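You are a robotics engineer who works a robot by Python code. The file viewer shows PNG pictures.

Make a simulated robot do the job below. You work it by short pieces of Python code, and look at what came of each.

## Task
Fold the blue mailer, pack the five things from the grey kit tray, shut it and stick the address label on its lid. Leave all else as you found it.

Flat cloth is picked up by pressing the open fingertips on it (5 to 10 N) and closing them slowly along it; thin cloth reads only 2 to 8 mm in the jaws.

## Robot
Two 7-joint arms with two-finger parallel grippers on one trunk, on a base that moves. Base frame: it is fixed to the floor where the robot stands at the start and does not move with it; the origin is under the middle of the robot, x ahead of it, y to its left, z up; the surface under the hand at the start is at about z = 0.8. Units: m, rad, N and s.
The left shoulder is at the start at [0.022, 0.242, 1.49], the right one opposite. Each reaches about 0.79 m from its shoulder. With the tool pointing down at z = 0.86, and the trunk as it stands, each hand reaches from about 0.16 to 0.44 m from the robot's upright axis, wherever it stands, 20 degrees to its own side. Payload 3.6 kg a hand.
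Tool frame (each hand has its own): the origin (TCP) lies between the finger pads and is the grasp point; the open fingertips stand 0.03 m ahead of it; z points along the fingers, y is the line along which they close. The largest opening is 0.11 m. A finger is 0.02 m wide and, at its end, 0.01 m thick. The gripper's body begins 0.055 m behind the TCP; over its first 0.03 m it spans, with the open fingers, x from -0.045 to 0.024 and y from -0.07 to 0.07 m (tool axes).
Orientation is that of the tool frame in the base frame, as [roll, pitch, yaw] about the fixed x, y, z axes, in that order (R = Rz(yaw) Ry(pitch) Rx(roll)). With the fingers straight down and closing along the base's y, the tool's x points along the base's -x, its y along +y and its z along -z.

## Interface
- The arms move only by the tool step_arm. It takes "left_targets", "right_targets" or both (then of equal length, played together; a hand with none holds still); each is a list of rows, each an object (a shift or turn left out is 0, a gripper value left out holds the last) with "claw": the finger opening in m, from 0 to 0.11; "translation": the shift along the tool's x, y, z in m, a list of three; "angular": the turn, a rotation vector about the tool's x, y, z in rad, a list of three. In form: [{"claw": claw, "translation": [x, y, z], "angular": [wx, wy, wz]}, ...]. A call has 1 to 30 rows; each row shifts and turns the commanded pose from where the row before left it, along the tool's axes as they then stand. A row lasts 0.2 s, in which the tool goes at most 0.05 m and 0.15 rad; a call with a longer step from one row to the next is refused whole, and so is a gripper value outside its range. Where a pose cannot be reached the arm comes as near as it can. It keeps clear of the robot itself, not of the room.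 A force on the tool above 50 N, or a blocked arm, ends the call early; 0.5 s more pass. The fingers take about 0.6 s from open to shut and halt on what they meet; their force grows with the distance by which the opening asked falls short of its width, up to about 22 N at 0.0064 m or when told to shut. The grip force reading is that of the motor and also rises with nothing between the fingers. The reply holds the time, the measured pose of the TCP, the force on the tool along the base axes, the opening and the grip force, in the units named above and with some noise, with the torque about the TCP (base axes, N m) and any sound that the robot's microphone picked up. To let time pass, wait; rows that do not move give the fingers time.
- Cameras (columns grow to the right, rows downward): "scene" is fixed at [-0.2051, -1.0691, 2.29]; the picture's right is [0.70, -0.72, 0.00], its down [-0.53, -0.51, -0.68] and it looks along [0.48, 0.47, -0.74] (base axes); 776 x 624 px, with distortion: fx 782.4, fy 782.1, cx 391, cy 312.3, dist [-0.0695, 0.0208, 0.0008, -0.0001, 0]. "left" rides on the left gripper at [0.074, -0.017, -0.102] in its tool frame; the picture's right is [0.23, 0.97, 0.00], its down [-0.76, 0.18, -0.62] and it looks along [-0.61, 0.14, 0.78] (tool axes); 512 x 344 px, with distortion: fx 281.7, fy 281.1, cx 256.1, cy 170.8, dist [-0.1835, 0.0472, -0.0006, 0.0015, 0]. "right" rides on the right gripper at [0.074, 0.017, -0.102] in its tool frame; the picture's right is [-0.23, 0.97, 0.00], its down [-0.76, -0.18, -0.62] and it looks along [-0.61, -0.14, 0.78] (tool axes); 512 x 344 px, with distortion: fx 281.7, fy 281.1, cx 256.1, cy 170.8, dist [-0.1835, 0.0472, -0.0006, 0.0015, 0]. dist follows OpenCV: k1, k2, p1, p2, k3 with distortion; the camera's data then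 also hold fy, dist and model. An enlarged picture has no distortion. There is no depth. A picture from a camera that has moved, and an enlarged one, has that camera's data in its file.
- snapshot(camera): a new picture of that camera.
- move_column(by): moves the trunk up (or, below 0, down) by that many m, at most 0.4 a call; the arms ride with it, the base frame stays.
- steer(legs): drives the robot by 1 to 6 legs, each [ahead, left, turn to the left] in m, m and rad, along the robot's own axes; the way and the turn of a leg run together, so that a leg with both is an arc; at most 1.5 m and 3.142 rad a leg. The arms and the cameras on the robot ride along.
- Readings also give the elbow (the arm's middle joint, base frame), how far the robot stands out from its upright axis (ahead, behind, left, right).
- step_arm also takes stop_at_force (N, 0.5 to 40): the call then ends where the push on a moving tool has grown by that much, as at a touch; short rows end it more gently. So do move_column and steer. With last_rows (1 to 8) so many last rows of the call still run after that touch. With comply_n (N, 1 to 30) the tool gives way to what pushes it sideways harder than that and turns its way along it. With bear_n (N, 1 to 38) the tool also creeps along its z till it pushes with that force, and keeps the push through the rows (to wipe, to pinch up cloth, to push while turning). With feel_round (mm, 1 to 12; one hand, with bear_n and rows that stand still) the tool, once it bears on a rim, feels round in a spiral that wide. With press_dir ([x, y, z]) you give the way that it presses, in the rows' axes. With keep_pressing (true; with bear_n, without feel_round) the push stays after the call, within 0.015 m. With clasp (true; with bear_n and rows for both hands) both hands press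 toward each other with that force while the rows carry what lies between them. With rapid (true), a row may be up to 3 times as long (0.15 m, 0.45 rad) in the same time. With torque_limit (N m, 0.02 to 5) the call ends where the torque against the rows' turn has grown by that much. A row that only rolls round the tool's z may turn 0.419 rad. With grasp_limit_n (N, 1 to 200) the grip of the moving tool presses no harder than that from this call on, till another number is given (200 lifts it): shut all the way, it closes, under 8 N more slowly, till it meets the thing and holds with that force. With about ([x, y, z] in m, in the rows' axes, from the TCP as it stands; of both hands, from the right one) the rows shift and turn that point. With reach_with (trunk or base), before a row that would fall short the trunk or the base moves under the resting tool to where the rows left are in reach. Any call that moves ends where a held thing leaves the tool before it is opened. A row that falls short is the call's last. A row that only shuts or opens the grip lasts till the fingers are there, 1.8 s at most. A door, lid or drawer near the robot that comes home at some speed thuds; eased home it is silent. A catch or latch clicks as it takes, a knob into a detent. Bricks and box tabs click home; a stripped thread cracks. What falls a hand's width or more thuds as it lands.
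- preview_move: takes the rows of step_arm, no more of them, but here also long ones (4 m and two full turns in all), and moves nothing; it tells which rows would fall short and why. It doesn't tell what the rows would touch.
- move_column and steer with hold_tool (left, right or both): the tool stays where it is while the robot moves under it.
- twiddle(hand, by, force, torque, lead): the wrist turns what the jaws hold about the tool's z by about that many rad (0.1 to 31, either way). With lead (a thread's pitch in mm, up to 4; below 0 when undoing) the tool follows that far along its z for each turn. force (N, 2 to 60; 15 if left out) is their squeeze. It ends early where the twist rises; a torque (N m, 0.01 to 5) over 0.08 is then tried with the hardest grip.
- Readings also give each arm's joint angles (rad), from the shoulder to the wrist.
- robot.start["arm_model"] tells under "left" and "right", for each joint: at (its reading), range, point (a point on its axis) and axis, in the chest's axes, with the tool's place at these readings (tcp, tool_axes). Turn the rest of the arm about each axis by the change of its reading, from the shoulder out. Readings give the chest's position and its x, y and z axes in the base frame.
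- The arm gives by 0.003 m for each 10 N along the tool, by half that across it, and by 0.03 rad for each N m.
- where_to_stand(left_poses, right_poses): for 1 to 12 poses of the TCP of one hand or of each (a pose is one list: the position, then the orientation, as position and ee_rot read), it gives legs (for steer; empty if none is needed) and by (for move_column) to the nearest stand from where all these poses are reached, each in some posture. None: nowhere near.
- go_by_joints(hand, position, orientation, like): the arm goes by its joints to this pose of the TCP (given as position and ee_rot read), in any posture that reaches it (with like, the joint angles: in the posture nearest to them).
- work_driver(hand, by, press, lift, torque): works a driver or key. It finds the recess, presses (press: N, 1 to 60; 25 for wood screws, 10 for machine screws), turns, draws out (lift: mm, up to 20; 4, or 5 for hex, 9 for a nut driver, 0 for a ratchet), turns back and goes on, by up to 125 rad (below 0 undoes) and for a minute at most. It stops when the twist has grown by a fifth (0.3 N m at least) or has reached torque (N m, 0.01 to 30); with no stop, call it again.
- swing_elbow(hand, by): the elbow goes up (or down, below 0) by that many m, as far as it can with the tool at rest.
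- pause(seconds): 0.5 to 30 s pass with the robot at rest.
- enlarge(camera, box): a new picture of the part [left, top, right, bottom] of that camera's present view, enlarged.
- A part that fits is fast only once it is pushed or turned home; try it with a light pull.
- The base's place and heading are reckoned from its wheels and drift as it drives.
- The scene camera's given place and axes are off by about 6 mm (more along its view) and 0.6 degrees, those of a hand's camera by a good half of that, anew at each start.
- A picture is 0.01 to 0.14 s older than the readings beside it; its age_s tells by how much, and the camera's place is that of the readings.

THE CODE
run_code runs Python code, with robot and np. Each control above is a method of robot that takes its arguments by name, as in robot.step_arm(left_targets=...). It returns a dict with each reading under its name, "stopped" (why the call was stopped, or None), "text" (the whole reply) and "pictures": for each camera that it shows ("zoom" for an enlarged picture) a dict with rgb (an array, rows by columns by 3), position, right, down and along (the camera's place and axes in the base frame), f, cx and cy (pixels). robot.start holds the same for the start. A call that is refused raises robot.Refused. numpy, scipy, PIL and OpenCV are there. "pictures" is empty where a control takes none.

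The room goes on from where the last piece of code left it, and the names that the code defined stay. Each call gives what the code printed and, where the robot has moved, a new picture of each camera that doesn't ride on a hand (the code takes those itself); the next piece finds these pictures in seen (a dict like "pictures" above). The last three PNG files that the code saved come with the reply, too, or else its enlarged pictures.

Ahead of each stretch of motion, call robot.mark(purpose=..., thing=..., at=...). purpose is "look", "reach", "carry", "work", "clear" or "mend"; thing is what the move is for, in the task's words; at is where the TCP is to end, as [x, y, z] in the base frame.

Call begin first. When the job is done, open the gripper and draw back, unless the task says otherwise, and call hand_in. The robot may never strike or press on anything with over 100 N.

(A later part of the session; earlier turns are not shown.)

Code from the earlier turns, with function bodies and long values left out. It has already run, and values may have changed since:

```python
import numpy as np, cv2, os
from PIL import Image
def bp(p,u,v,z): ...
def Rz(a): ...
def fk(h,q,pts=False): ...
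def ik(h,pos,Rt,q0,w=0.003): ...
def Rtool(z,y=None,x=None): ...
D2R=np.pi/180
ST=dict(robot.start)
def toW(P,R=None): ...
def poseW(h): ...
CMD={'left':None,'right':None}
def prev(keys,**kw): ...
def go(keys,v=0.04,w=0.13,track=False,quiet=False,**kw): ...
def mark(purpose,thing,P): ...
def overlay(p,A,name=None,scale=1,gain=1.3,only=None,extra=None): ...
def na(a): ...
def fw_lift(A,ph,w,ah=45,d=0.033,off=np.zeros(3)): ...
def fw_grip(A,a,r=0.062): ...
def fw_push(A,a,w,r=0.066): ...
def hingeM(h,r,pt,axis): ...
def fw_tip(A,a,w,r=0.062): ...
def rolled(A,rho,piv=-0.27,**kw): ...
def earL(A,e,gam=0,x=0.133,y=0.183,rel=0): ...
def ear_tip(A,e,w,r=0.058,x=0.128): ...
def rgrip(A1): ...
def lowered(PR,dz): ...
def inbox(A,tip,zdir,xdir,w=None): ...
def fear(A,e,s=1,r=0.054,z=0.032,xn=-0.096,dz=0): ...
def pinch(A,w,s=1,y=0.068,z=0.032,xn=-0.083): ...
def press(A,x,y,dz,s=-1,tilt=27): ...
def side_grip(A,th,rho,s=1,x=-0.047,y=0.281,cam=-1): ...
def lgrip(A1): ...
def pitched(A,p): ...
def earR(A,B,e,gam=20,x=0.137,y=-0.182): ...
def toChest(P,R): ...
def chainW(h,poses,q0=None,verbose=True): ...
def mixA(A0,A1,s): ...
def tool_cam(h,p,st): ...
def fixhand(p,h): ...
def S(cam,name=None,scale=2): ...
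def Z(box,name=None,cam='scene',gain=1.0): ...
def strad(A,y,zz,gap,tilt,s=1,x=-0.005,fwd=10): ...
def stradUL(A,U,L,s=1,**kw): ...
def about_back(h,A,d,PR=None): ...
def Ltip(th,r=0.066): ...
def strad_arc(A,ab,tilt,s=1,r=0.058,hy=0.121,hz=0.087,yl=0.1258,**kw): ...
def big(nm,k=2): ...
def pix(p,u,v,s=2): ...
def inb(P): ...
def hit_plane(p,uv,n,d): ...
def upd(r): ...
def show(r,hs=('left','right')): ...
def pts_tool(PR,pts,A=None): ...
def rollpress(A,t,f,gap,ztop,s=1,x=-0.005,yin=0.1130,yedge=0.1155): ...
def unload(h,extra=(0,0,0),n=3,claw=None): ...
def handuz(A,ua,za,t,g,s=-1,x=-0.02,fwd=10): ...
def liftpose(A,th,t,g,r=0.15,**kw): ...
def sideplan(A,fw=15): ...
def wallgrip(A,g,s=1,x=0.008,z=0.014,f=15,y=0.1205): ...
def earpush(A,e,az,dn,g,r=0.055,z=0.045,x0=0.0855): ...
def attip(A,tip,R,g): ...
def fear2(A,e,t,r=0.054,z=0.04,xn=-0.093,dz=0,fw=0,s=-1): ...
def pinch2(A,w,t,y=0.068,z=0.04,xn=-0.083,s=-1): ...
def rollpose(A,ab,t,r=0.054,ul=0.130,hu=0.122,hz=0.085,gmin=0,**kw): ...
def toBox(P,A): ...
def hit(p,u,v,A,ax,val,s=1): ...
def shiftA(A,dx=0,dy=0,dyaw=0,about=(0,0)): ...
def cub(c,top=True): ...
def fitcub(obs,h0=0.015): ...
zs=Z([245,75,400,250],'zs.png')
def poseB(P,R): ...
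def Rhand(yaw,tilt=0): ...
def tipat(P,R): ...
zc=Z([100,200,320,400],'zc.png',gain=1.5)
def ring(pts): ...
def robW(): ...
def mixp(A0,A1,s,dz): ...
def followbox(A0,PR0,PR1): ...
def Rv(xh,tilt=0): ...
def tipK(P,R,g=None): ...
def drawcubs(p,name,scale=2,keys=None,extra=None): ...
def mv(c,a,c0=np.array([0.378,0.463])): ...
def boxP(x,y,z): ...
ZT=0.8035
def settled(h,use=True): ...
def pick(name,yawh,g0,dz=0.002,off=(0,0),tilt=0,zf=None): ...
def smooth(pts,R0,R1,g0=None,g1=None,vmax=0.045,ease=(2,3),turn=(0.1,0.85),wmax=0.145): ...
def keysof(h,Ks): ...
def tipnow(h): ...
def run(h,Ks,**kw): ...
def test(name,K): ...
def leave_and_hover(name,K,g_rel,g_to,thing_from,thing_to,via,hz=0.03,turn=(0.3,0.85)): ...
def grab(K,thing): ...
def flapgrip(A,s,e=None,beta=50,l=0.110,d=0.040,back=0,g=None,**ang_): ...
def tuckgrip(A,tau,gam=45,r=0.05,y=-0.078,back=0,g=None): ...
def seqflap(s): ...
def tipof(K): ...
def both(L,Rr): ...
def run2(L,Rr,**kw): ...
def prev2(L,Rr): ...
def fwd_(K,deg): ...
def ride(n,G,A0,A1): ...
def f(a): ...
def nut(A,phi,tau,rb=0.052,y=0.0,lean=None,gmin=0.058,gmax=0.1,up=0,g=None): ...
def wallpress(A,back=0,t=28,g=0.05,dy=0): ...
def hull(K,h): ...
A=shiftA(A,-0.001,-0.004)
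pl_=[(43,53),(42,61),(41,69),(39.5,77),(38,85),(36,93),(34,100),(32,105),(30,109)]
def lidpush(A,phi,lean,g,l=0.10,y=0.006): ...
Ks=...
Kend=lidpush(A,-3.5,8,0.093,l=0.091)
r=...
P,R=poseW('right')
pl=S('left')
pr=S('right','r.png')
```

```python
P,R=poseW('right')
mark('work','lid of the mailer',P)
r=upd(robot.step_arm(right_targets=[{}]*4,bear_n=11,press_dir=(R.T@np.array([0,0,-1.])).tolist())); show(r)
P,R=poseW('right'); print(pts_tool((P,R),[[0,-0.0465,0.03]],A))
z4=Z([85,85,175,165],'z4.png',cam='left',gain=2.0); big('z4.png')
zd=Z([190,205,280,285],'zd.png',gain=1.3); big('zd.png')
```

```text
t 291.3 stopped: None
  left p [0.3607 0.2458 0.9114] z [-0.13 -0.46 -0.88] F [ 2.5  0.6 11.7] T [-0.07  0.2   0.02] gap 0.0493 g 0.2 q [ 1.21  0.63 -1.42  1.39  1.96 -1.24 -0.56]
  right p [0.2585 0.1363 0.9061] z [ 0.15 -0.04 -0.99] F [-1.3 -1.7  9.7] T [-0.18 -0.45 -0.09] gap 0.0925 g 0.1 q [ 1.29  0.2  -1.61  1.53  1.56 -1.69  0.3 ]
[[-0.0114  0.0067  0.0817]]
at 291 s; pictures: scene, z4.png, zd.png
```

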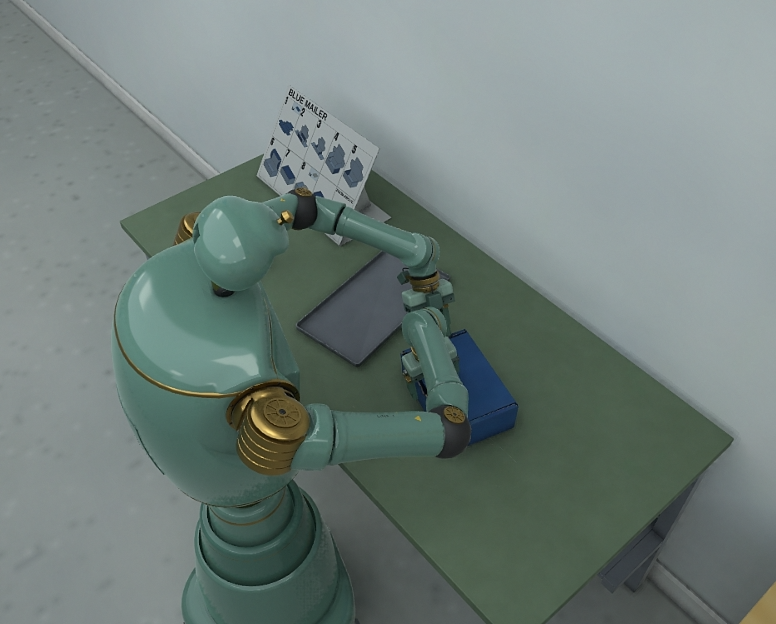

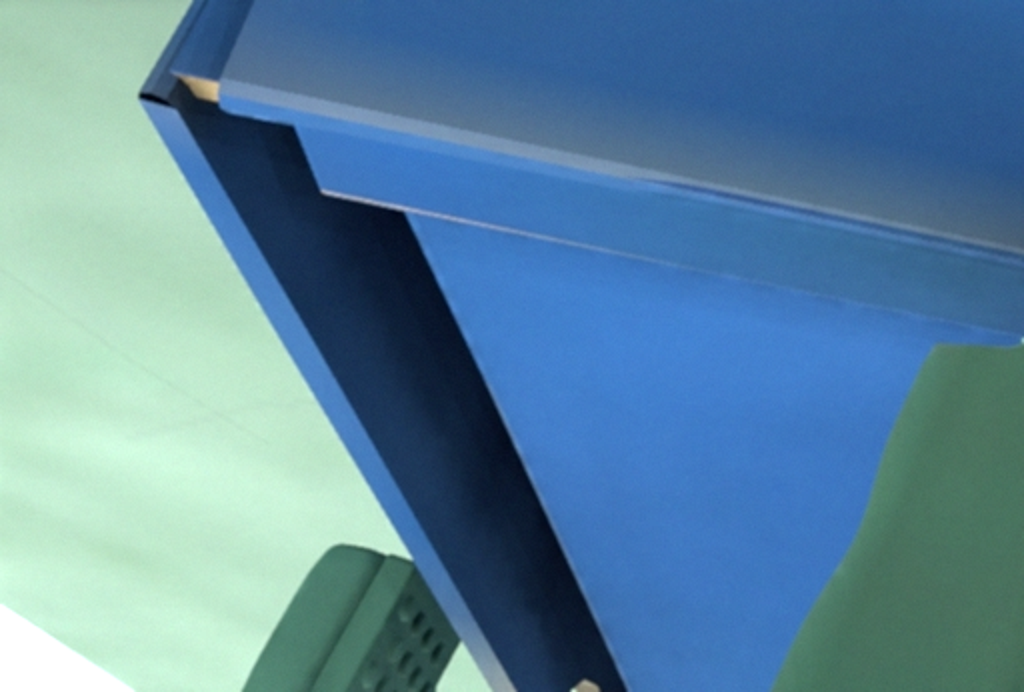

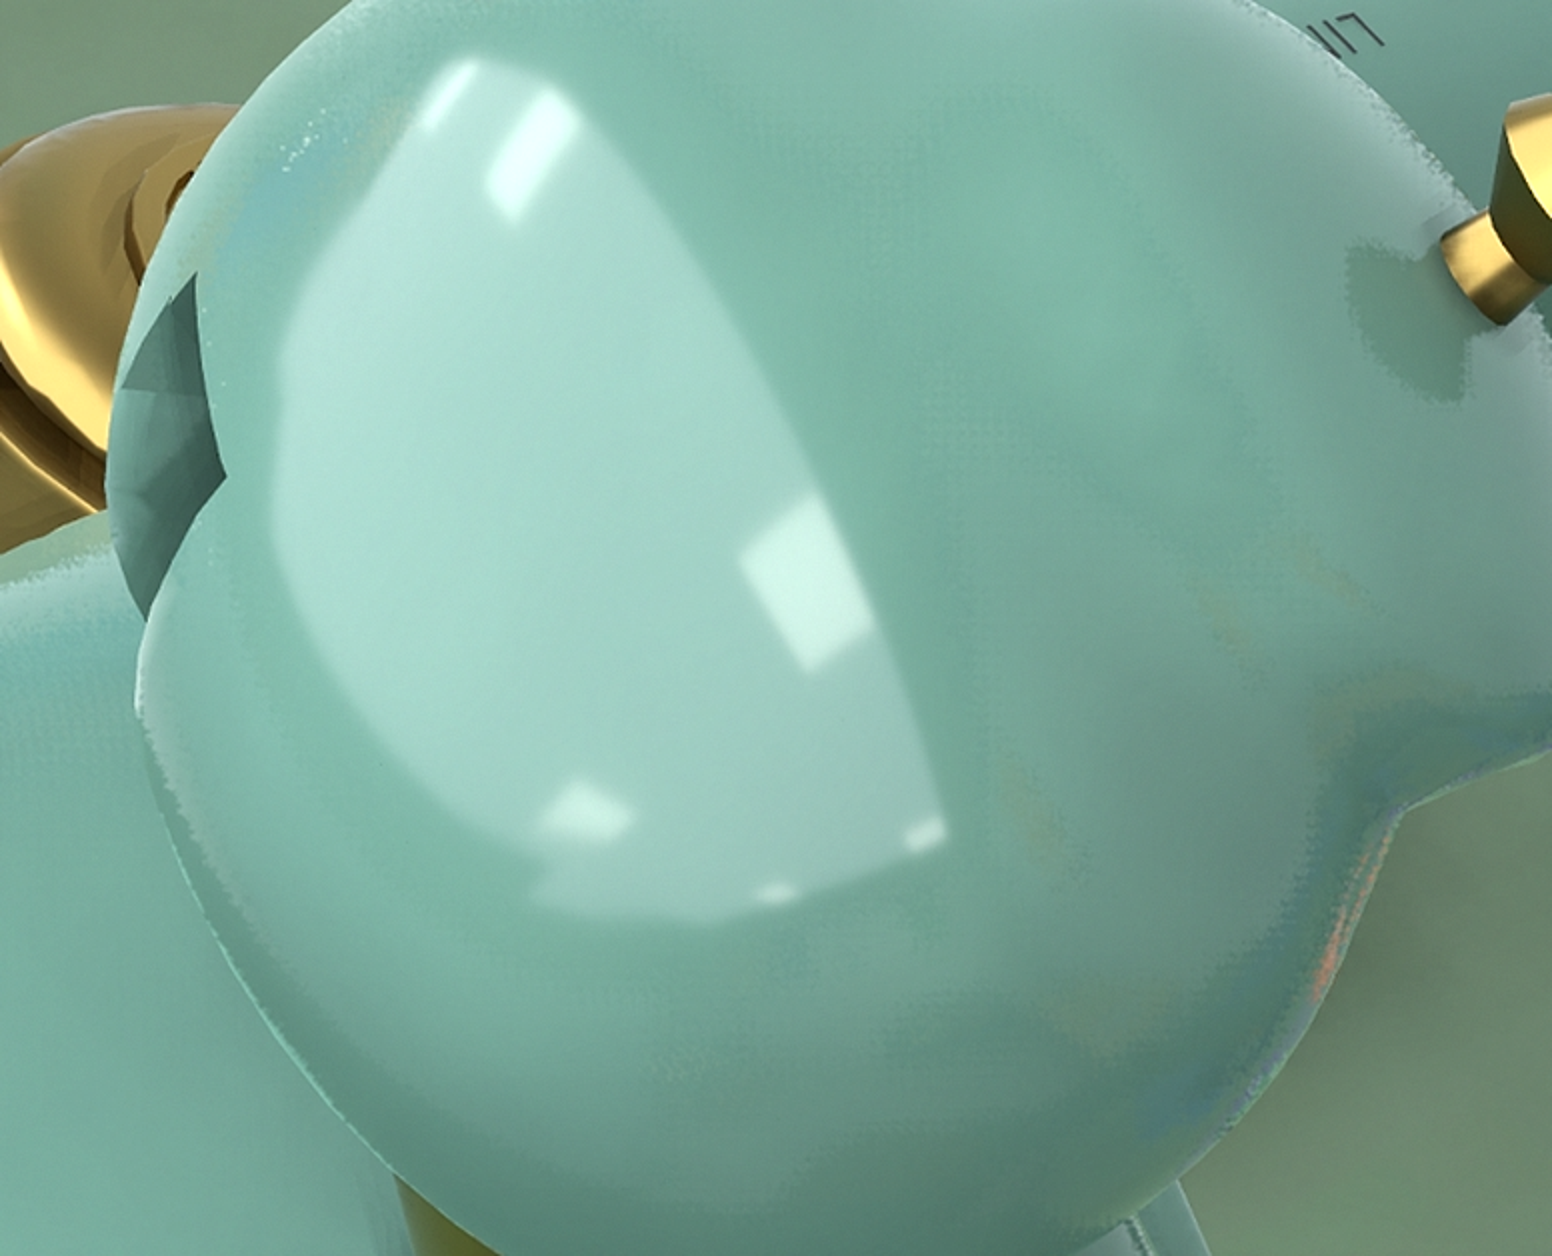

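```python
ZT_=ZT; ZT=0.800
DP=fitcub([(zd,1,[(428,111),(615,281),(345,423),(162,249)],{2:(378,573),1:(639,435)})],0.06)
ZT=ZT_; zl=0.8+DP[5]+0.001
LB=np.array([bp(zd,u,v,zl) for u,v in [(394,169),(513,280),(230,428),(111,313)]]); print(LB.round(4))
print('sides',[round(np.linalg.norm(LB[i]-LB[(i+1)%4]),4) for i in range(4)],'heading',np.degrees(np.arctan2(*(LB[0]+LB[1]-LB[2]-LB[3])[[1,0]])))
print('bar',bp(zd,327,409,zl-0.001),bp(zd,311,417,zl-0.001),bp(zd,155,266,zl-0.001))
src=np.float32([(520,152),(1135,595),(889,1197),(324,722)])/2
H=cv2.getPerspectiveTransform(src,np.float32([(20,20),(1520,20),(1520,900),(20,900)]))
Image.fromarray(cv2.warpPerspective(zs['rgb'],H,(1540,920),flags=cv2.INTER_CUBIC)).save('sg.png')
```

```text
[0.1822 0.8486 0.6382 0.1088 0.1162 0.0722] rms mm 0.42
[[0.2099 0.8884 0.8732]
 [0.2102 0.8131 0.8732]
 [0.097  0.8121 0.8732]
 [0.0957 0.8873 0.8732]]
sides [np.float64(0.0754), np.float64(0.1132), np.float64(0.0753), np.float64(0.1142)] heading 0.5355684288300341
bar [0.1274 0.8001 0.8722] [0.1212 0.8002 0.8722] [0.1201 0.8995 0.8722]
at 291 s; pictures: sg.png
```

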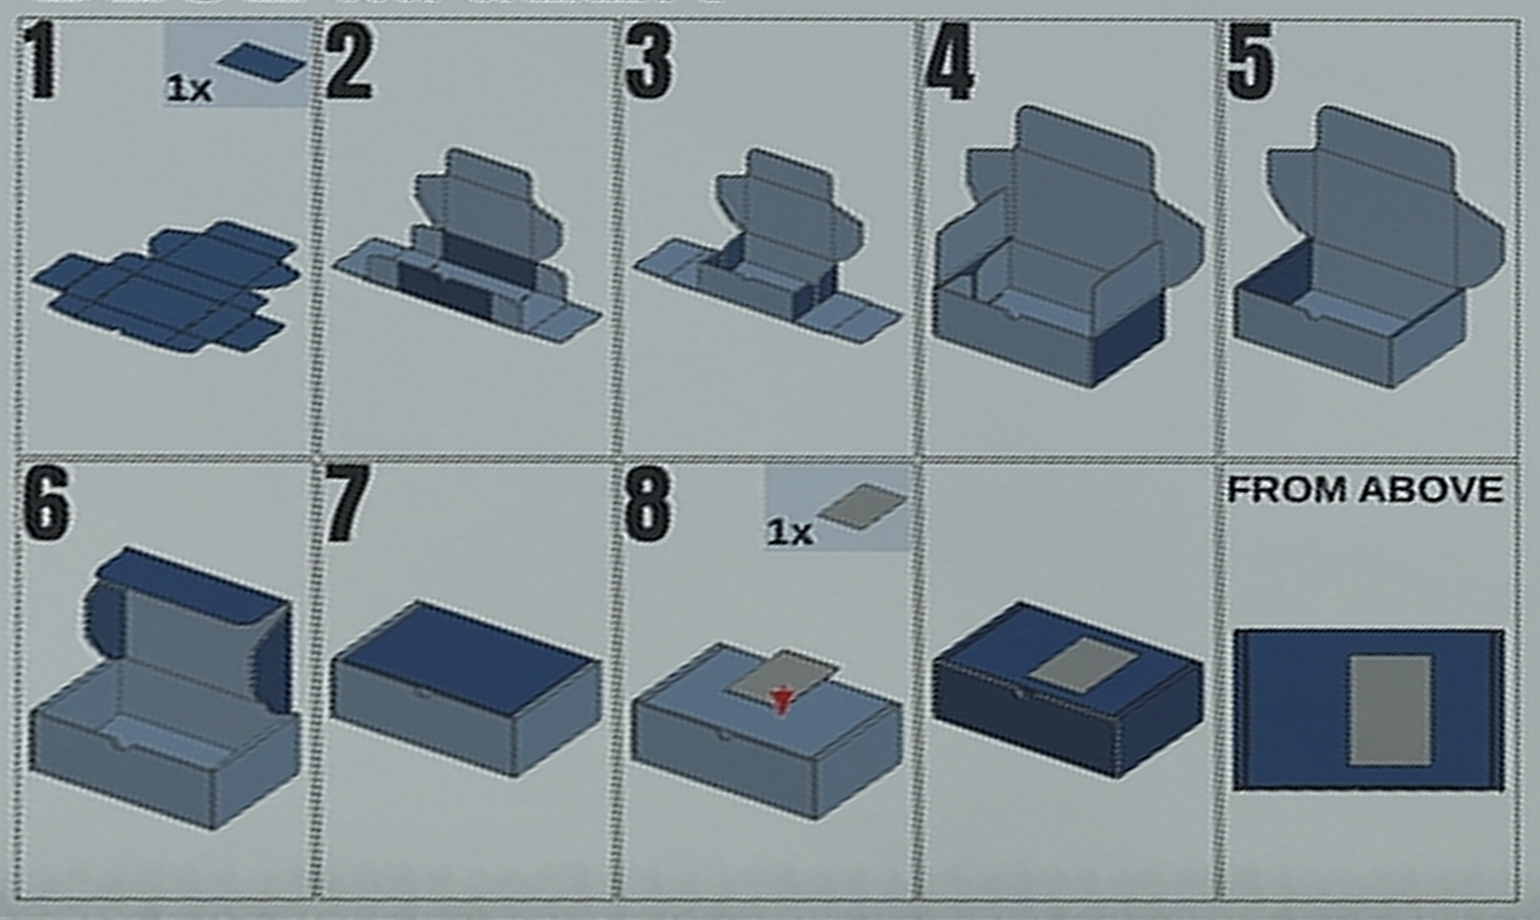

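```python
print(A if not hasattr(A,'keys') else dict(A))
print(LB)
print(robW())
print(poseW('left')); print(poseW('right'))
p=S('scene','s0.png')
pl=S('left','l0.png')
pr=S('right','r0.png')
```

```text
{'x': 0.3164712548404575, 'y': 0.11310738251142043, 'z': 0.802, 'yaw': -15.767980678011511, 'F': 87, 'eFL': 90, 'eFR': 90, 'eBL': 90, 'sL': 90, 'iL': 90, 'oL': 90, 'pitch': 0, 'roll': 0, 'B': 91, 'eBR': 90, 'oR': 90, 'sR': 90, 'iR': 90, 'lid': 89, 'tuck': 91, 'dL': 89, 'dR': 89}
[[0.2099 0.8884 0.8732]
 [0.2102 0.8131 0.8732]
 [0.097  0.8121 0.8732]
 [0.0957 0.8873 0.8732]]
(np.float64(-0.17904597849150536), np.float64(0.27340592090519805), np.float64(-17.462086482311424))
(array([0.3607, 0.2458, 0.9114]), array([[ 0.2332,  0.9639, -0.1281],
       [ 0.8475, -0.2661, -0.4593],
       [-0.4768, -0.0014, -0.879 ]]))
(array([0.2585, 0.1363, 0.9061]), array([[-0.2715, -0.9505,  0.1509],
       [-0.9624,  0.2687, -0.0395],
       [-0.003 , -0.156 , -0.9878]]))
at 291 s; pictures: s0.png, l0.png, r0.png
```

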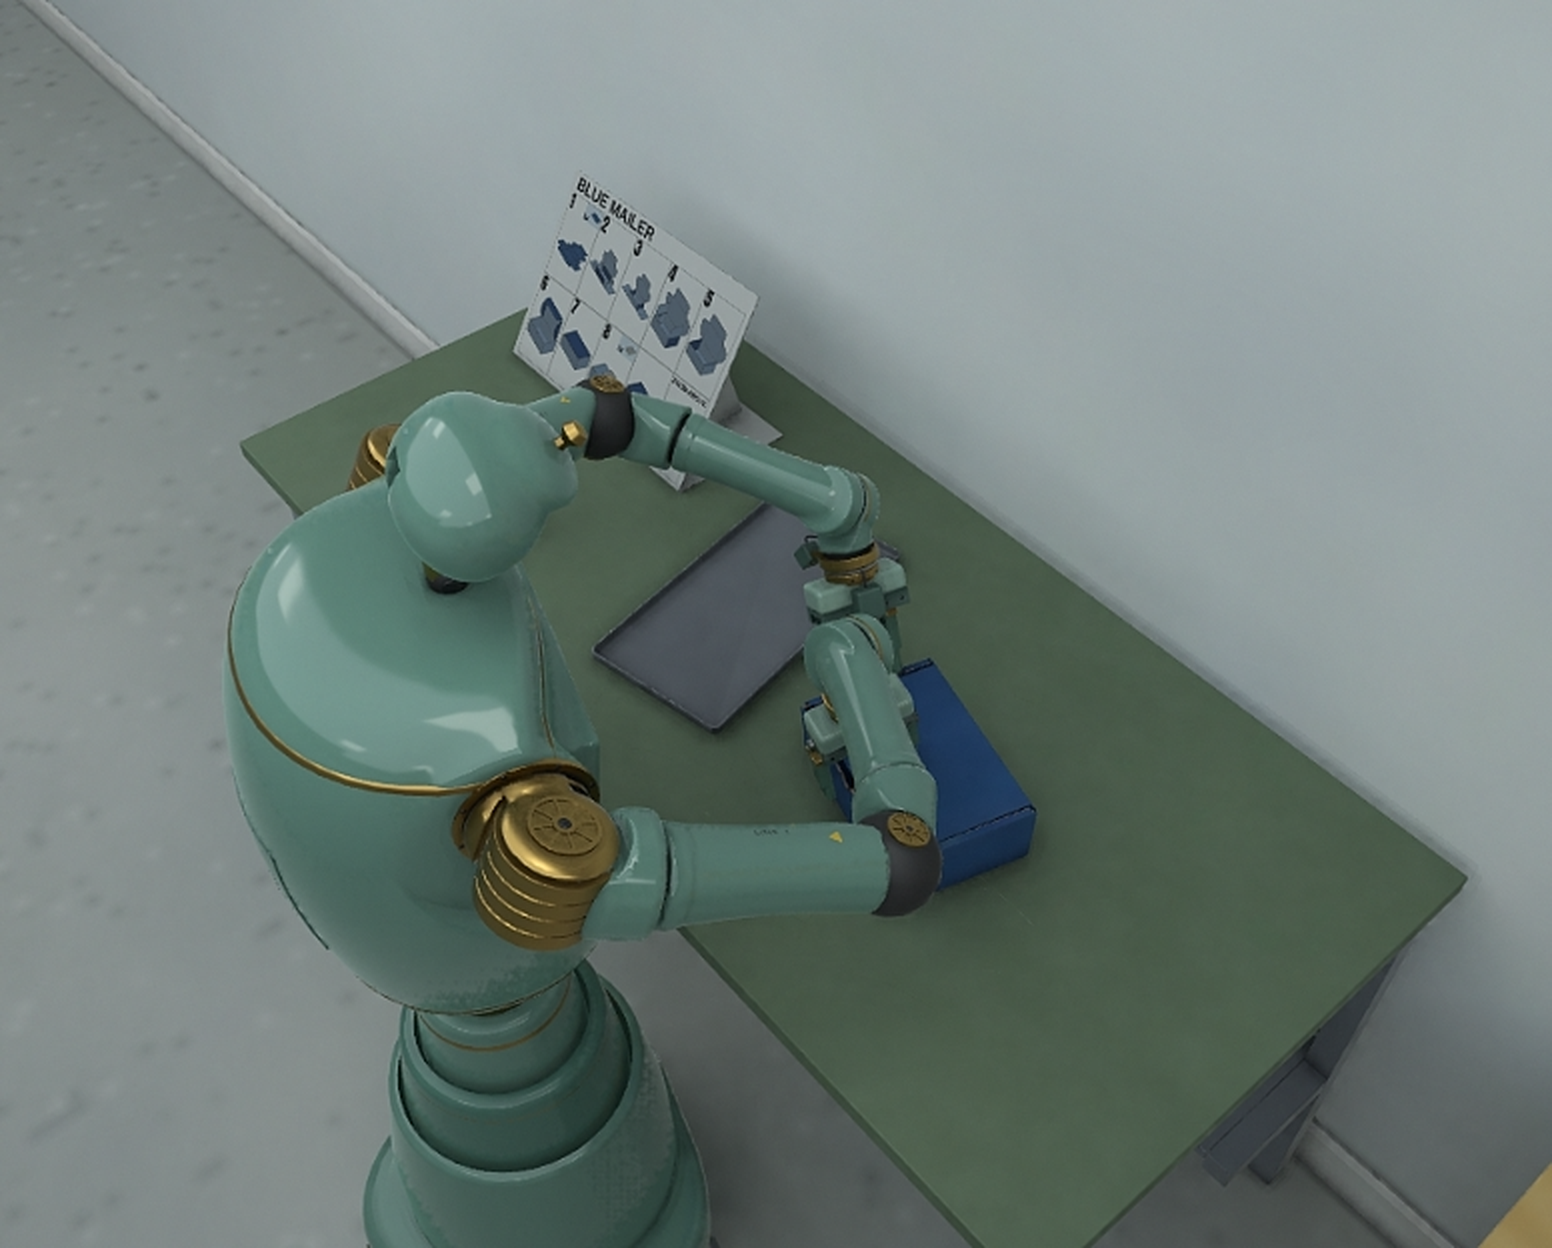

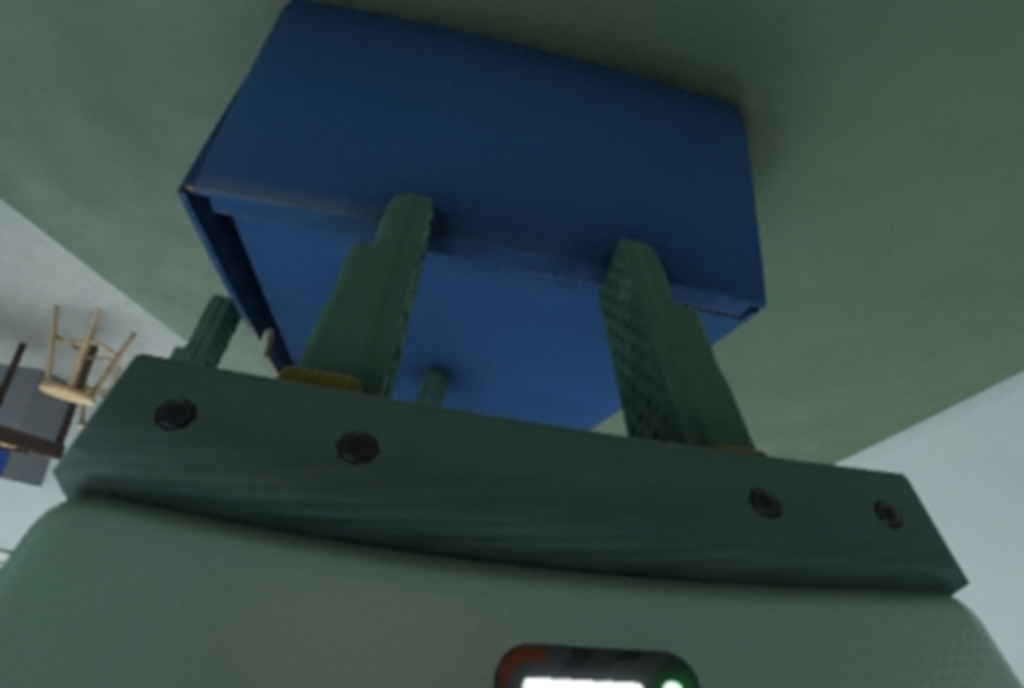

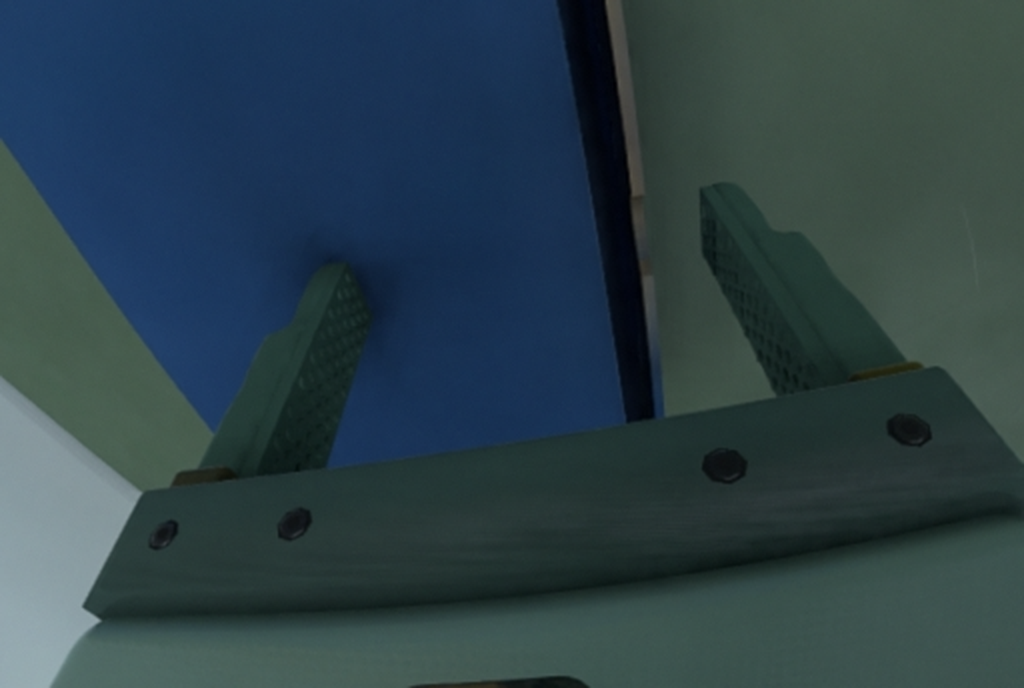

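View /workdir/runs/start0/zd.png

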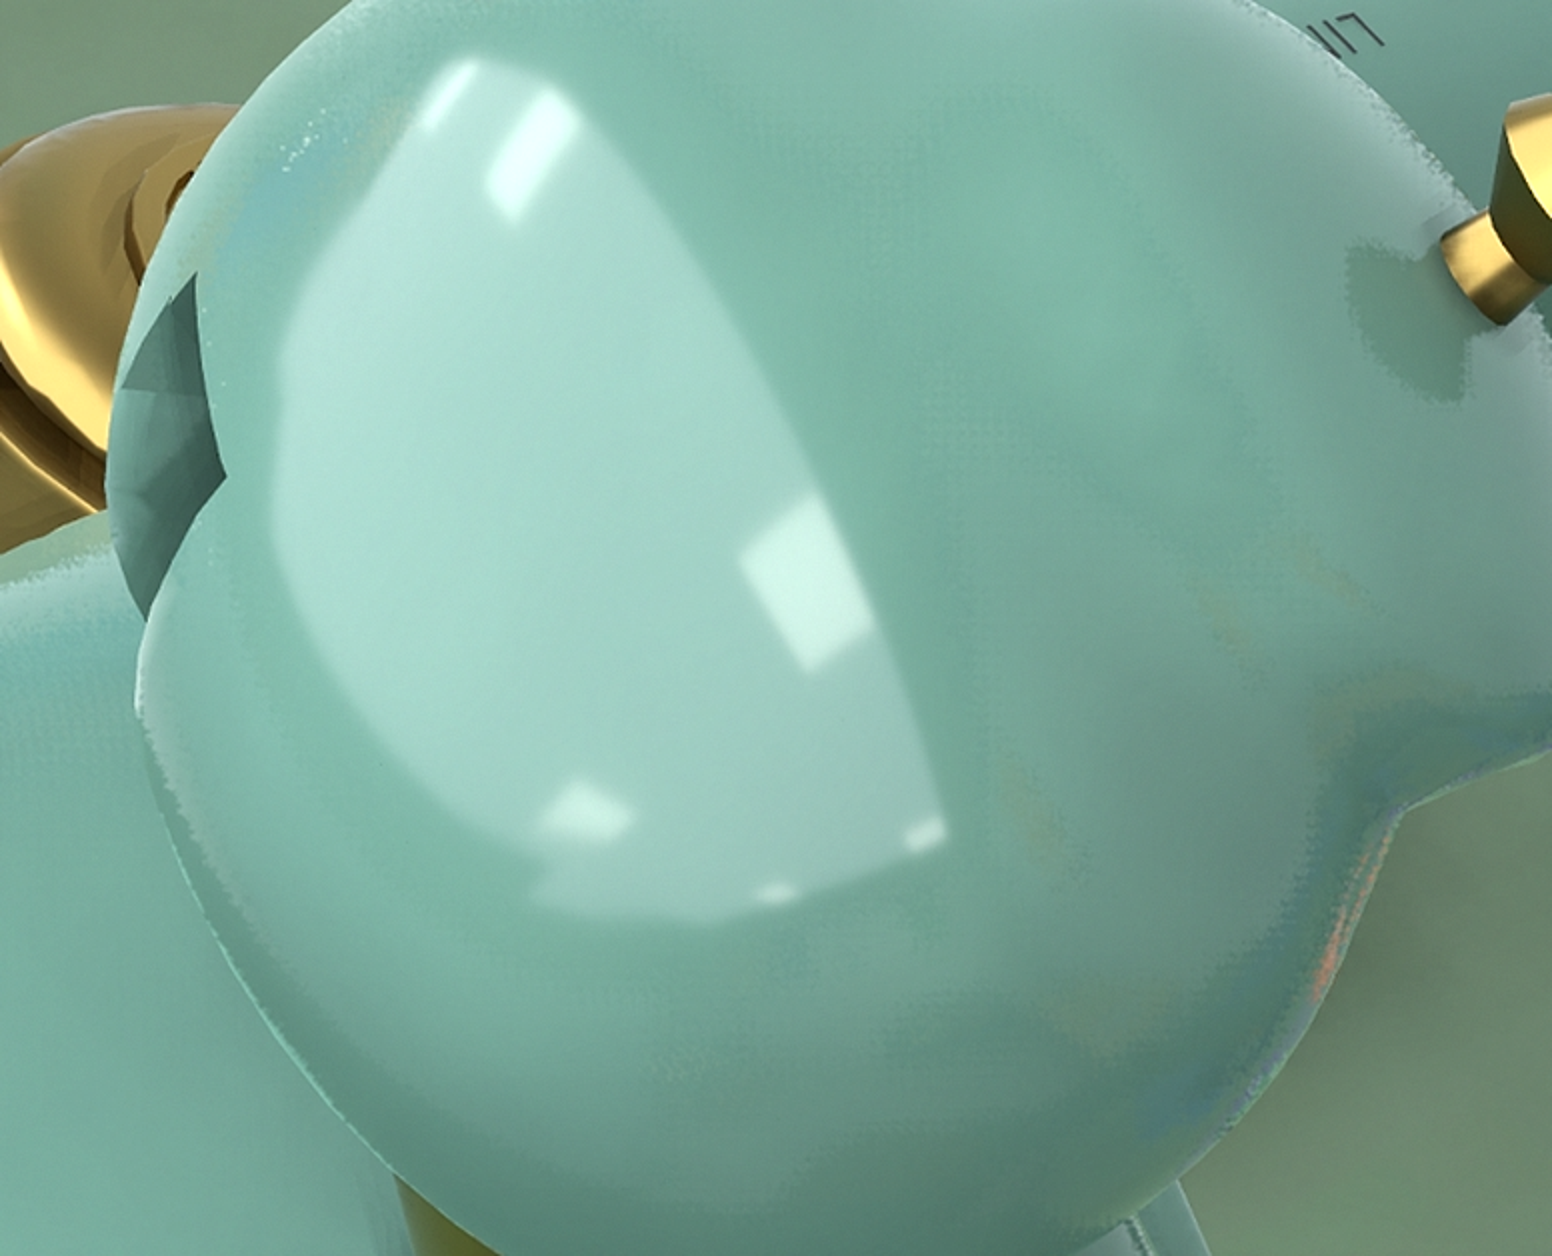

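View /workdir/runs/start0/sg.png

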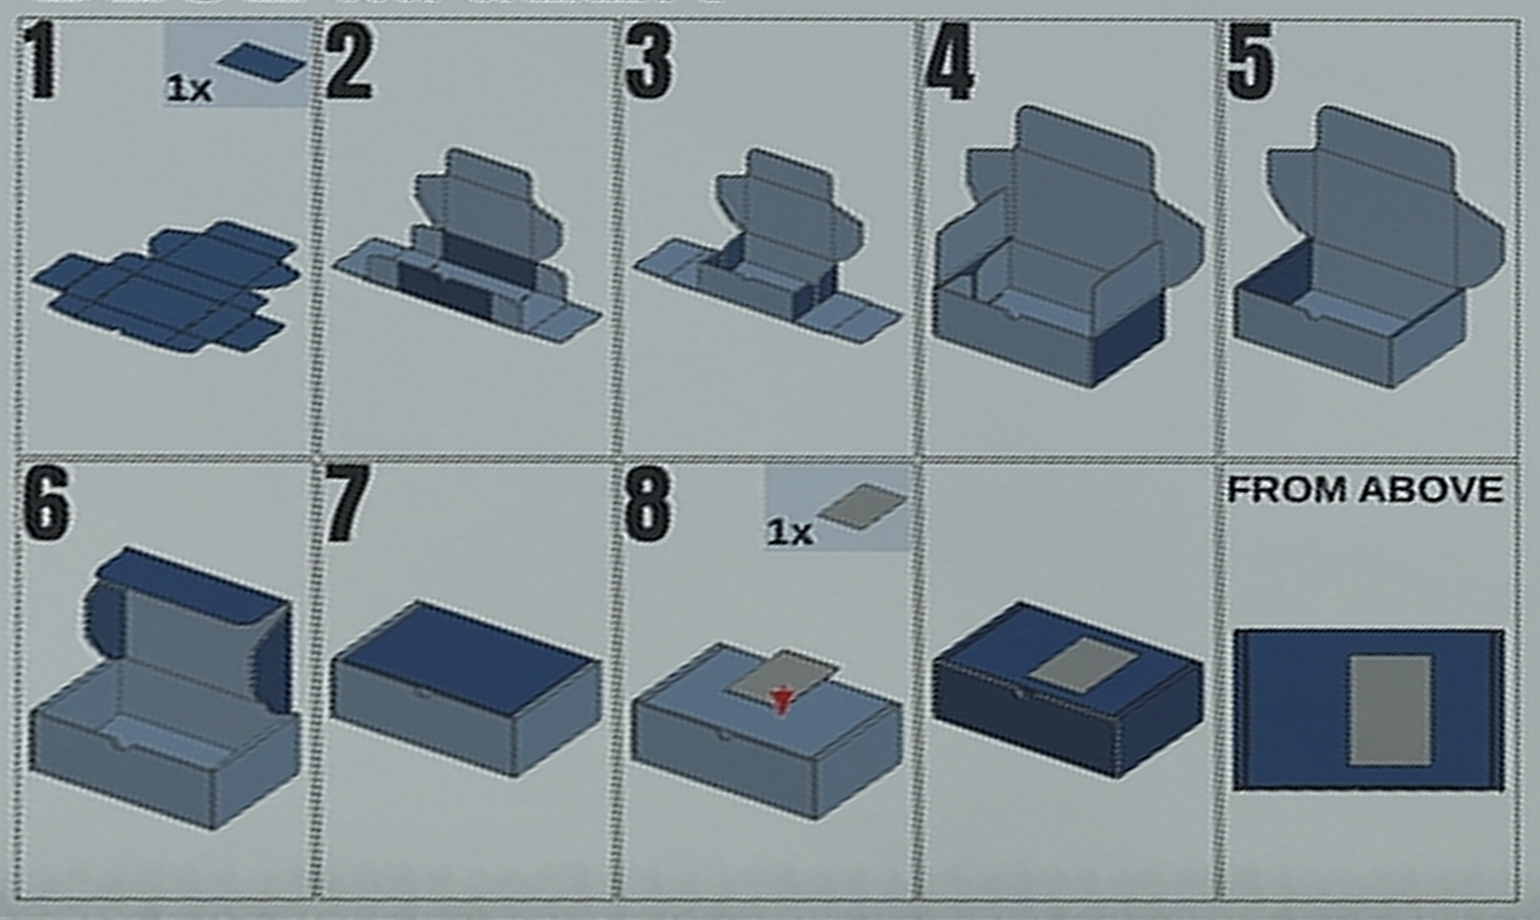

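```python
cands=['za', 'zb', 'zc', 'L0', 'zB', 'S0', 'p1', 'p2', 'L1', 'z2', 'L3', 'R4', 'zz', 'zs', 'L4', 'tr', 'z1', 'zr', 'zr2', 'z3', 'z4', 'z5', 'zt', 'zd', 'zk', 'p0', 'zz0', 'zz1']
ims=[]
from PIL import ImageDraw
sheet=Image.new('RGB',(7*220,4*180))
for i,k in enumerate(cands):
    im=Image.fromarray(globals()[k]['rgb']).resize((220,177)); ImageDraw.Draw(im).text((3,3),k,fill=(255,0,0)); sheet.paste(im,((i%7)*220,(i//7)*180))
sheet.save('sheet.png')
```

```text
at 291 s; pictures: sheet.png
```

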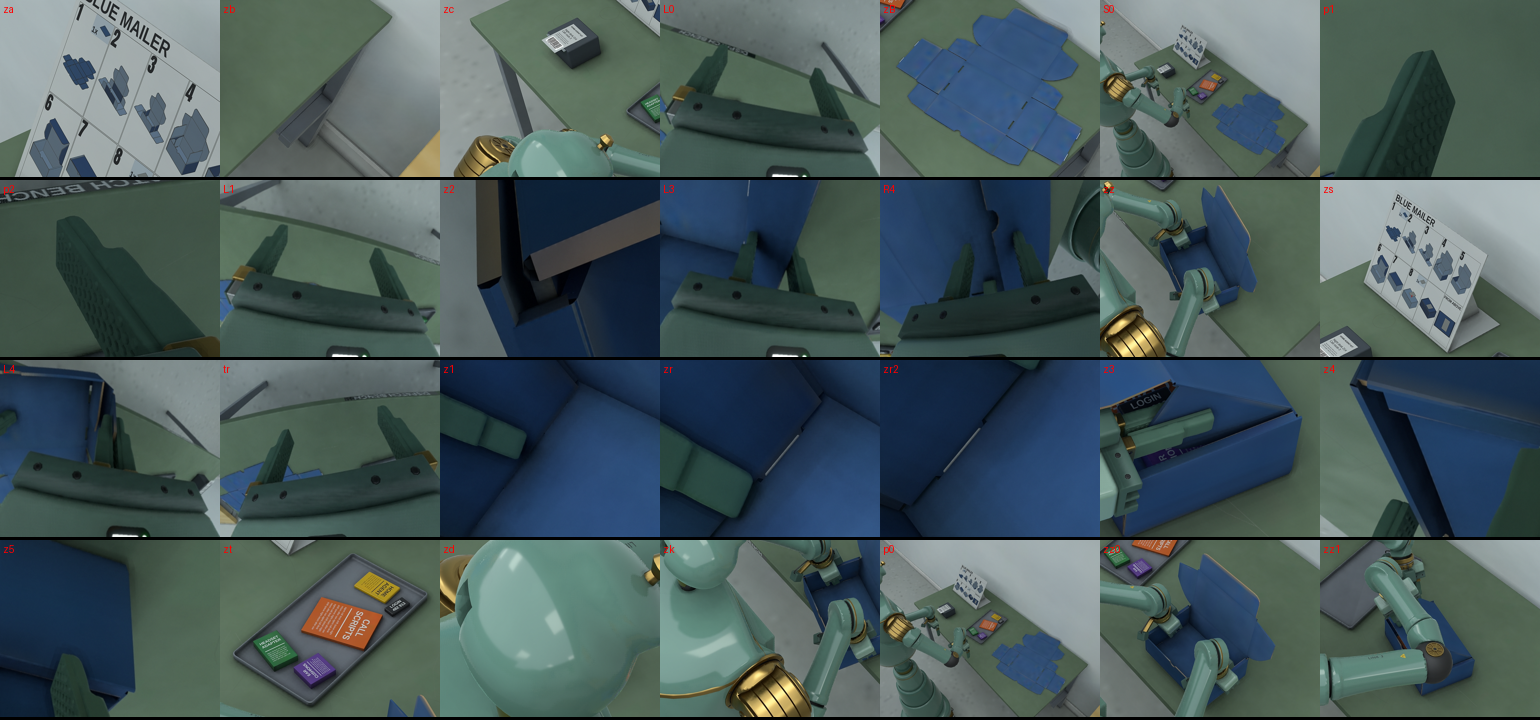

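```python
im=Image.fromarray(zc['rgb']); print(im.size)
im.crop((320,40,600,270)).resize((1400,1150),Image.BICUBIC).save('d.png')
```

```text
(776, 628)
at 291 s; pictures: d.png
```

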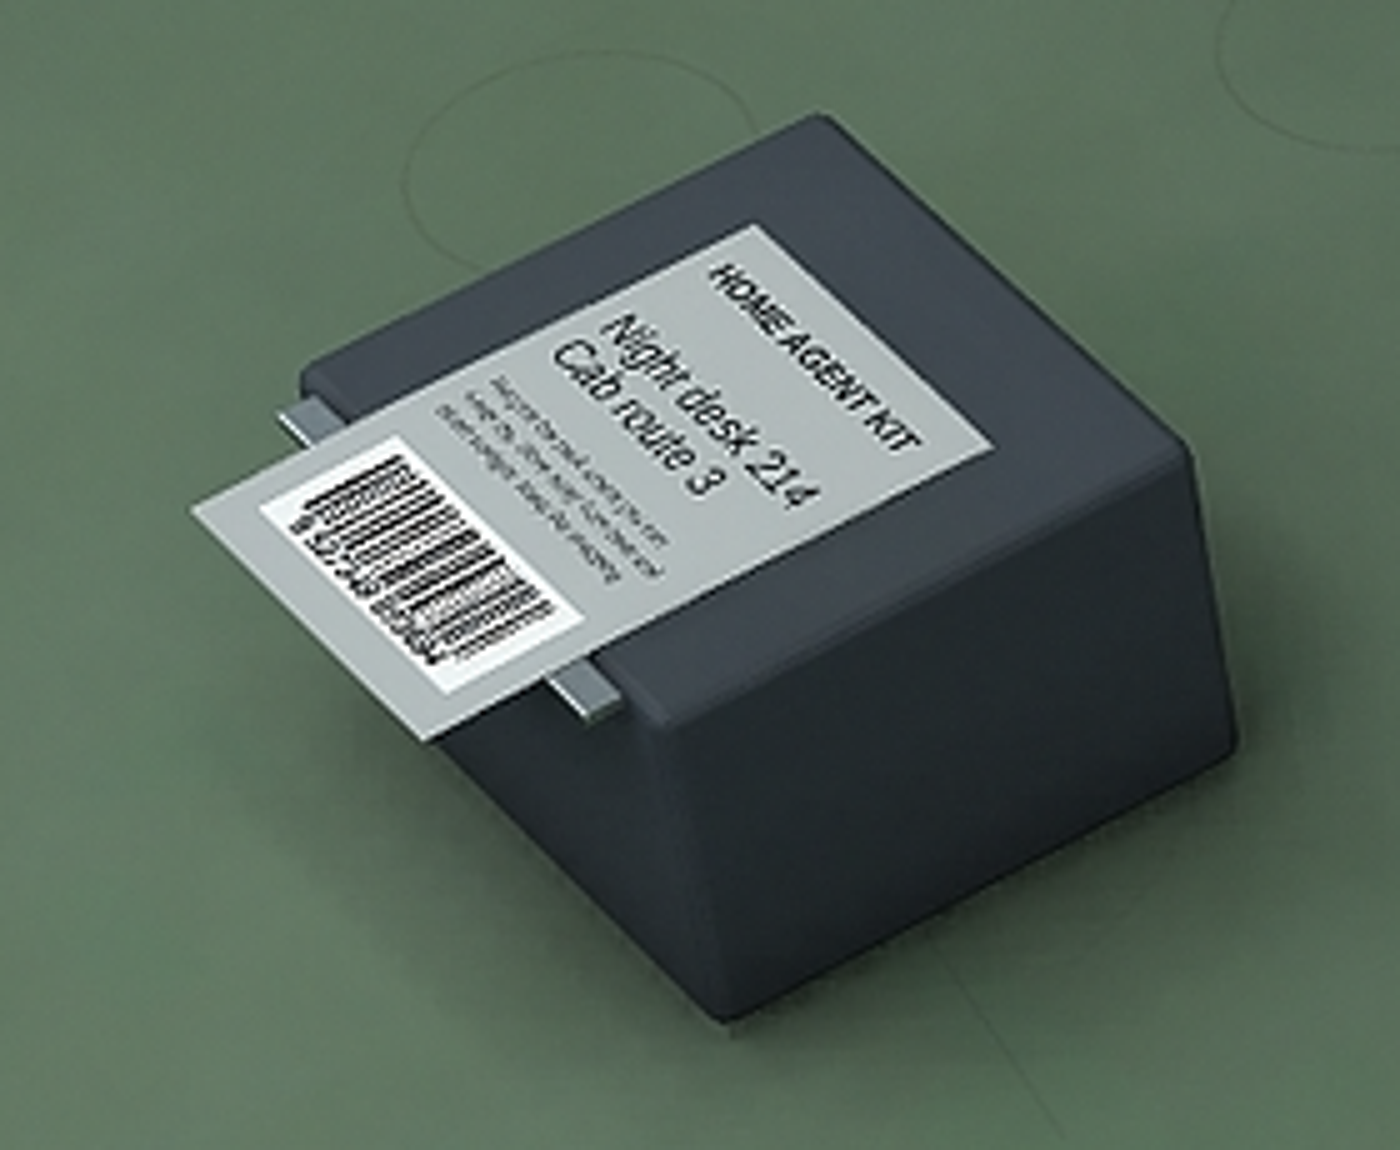

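```python
am=robot.start['arm_model']['left']
print([ (np.round(j['range'],2)) for j in am['joints']] if 'joints' in am else am)
def Rlev(head,tilt,side):
    t=tilt*D2R
    return Rz(head*D2R)@Rtool([np.cos(t),0,-np.sin(t)],x=[0,side,0])
rng=np.random.default_rng(0)
def allik(h,K,n=25):
    P,R=toChest(K[0],K[1]); sols=[]
    for i in range(n):
        q0=rng.uniform(-1.5,1.5,7)
        q,ep,er=ik(h,P,R,q0)
        if ep<0.003 and er<0.02 and not any(np.abs(q-s).max()<0.35 for s in sols): sols.append(q)
    Rc=np.array(ST['chest axes']).T
    for q in sols:
        el=fk(h,q,True)[2]; w=lambda v: np.round(toW(Rc@v+ST['chest position']),2)
        print('   q',np.round(q,2),'elbow',w(el[3]),'wrist',w(el[5]))
    return sols
for side in(1,-1):
    print('pick side',side); allik('left',tipK([0.116,0.853,0.873],Rlev(0,6,side)))
    print('lay side',side); allik('left',tipK(boxP(-0.033,-0.02,0.096),Rlev(-15.8,8,side)))
print(ST['chest position'],ST['chest axes'])
```

```text
{'at': [0.13247, -0.0658, -0.49271, 1.58144, 0.74107, -2.13785, 1.23639], 'range': [[-1.15192, 2.96706], [-0.40143, 2.56563], [-2.56563, 2.56563], [0.03491, 2.51327], [-2.86234, 2.86234], [-2.86234, 2.86234], [-3.00197, 3.00197]], 'point': [[0.0196, 0.1738, 0.0002], [0.0196, 0.2419, 0.0002], [0.0319, 0.2357, -0.0923], [0.0861, 0.2076, -0.3041], [0.1702, 0.1621, -0.3183], [0.3402, 0.0698, -0.2873], [0.3405, 0.0698, -0.3423]], 'axis': [[0.0, -1.0, 0.0001], [0.9912, 0.0, 0.1324], [-0.1321, 0.0658, 0.989], [-0.4766, -0.8791, -0.0052], [-0.8677, 0.4713, -0.1581], [-0.8211, -0.2845, 0.4948], [-0.0065, -0.0003, 1.0]], 'slides': [False, False, False, False, False, False, False], 'tcp': [0.3414, 0.0698, -0.4773], 'tool_axes': [[-1.0, -0.0002, -0.0064], [-0.0002, 1.0, 0.0003], [0.0065, 0.0003, -1.0]]}
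pick side 1
   q [-0.36  0.09  1.51  1.29 -1.61  1.53 -0.62] elbow [-0.16  0.58  0.98] wrist [-0.1   0.85  0.9 ]
   q [-0.75  0.22  0.98  1.29 -0.75  1.13 -0.82] elbow [-0.23  0.64  1.05] wrist [-0.1   0.85  0.9 ]
   q [-0.6   0.14  1.2   1.29 -1.12  1.26 -0.69] elbow [-0.21  0.61  1.01] wrist [-0.1   0.85  0.9 ]
   q [-1.12  1.1  -0.31  1.29 -1.18 -1.77  2.25] elbow [-0.1   0.79  1.18] wrist [-0.1   0.85  0.9 ]
   q [-1.01  0.47  0.57  1.29  0.    1.1  -1.27] elbow [-0.23  0.71  1.11] wrist [-0.1   0.85  0.9 ]
   q [-1.12  1.09 -0.3   1.28  0.86  1.76 -1.99] elbow [-0.1   0.79  1.18] wrist [-0.1   0.85  0.9 ]
   q [-0.46  1.32 -1.38  1.29 -0.48 -2.27  2.54] elbow [-0.01  0.78  1.16] wrist [-0.1   0.85  0.9 ]
   q [-1.12  0.68  0.3   1.29 -2.03 -1.26  2.26] elbow [-0.2   0.75  1.15] wrist [-0.1   0.85  0.9 ]
   q [-0.83  1.27 -0.86  1.29 -0.75 -2.08  2.4 ] elbow [-0.04  0.79  1.17] wrist [-0.1   0.85  0.9 ]
lay side 1
   q [-0.04 -0.28 -0.61  1.5  -1.46 -0.75  0.03] elbow [-0.1   0.4   0.96] wrist [0.07 0.16 0.93]
   q [ 0.42  0.06 -1.24  1.5  -0.67 -1.48  0.41] elbow [0.05 0.45 0.96] wrist [0.07 0.16 0.93]
   q [ 0.73  0.11 -1.63  1.5  -0.22 -1.84  0.76] elbow [0.12 0.44 1.  ] wrist [0.07 0.16 0.93]
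   q [ 0.15 -0.08 -0.89  1.5  -1.08 -1.1   0.15] elbow [-0.03  0.43  0.95] wrist [0.07 0.16 0.93]
   q [ 0.11 -0.11 -0.84  1.5   1.44  1.04  2.71] elbow [-0.05  0.43  0.95] wrist [0.07 0.16 0.93]
pick side -1
   q [-0.16  0.1   1.78  1.29  2.26 -1.8   0.45] elbow [-0.11  0.57  0.96] wrist [-0.1   0.85  0.9 ]
   q [-1.12  0.68  0.31  1.29  0.41  1.26  1.57] elbow [-0.2   0.75  1.15] wrist [-0.1   0.85  0.9 ]
   q [-1.12  1.09 -0.3   1.28  0.86  1.77  1.15] elbow [-0.1   0.79  1.18] wrist [-0.1   0.85  0.9 ]
   q [-0.67  0.18  1.09  1.29 -0.94  1.19  2.4 ] elbow [-0.22  0.62  1.03] wrist [-0.1   0.85  0.9 ]
   q [-0.57  0.13  1.23  1.29  2.69 -1.29  0.04] elbow [-0.21  0.61  1.01] wrist [-0.1   0.85  0.9 ]
   q [-1.02  0.49  0.54  1.29  0.05  1.11  1.84] elbow [-0.23  0.71  1.12] wrist [-0.1   0.85  0.9 ]
   q [-1.12  1.09 -0.3   1.29 -1.18 -1.77 -0.9 ] elbow [-0.1   0.79  1.18] wrist [-0.1   0.85  0.9 ]
lay side -1
   q [ 0.11 -0.12 -0.83  1.5   1.43  1.03 -0.43] elbow [-0.05  0.43  0.95] wrist [0.07 0.16 0.93]
   q [ 0.6   0.1  -1.47  1.5  -0.41 -1.7  -2.54] elbow [0.09 0.45 0.98] wrist [0.07 0.16 0.93]
   q [-0.1  -0.37 -0.51  1.5   1.17  0.62 -0.28] elbow [-0.12  0.38  0.97] wrist [0.07 0.16 0.93]
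   q [ 0.33  0.03 -1.13  1.5  -0.8  -1.37 -2.82] elbow [0.02 0.45 0.96] wrist [0.07 0.16 0.93]
   q [ 0.87  0.08 -1.82  1.5   0.02 -1.99 -2.19] elbow [0.15 0.42 1.03] wrist [0.07 0.16 0.93]
[0.2515, -0.2232, 1.258] [[0.9148, -0.3934, -0.0916], [0.395, 0.9187, 0.0002], [0.084, -0.0364, 0.9958]]
at 291 s; pictures: none, as the robot has not moved
```

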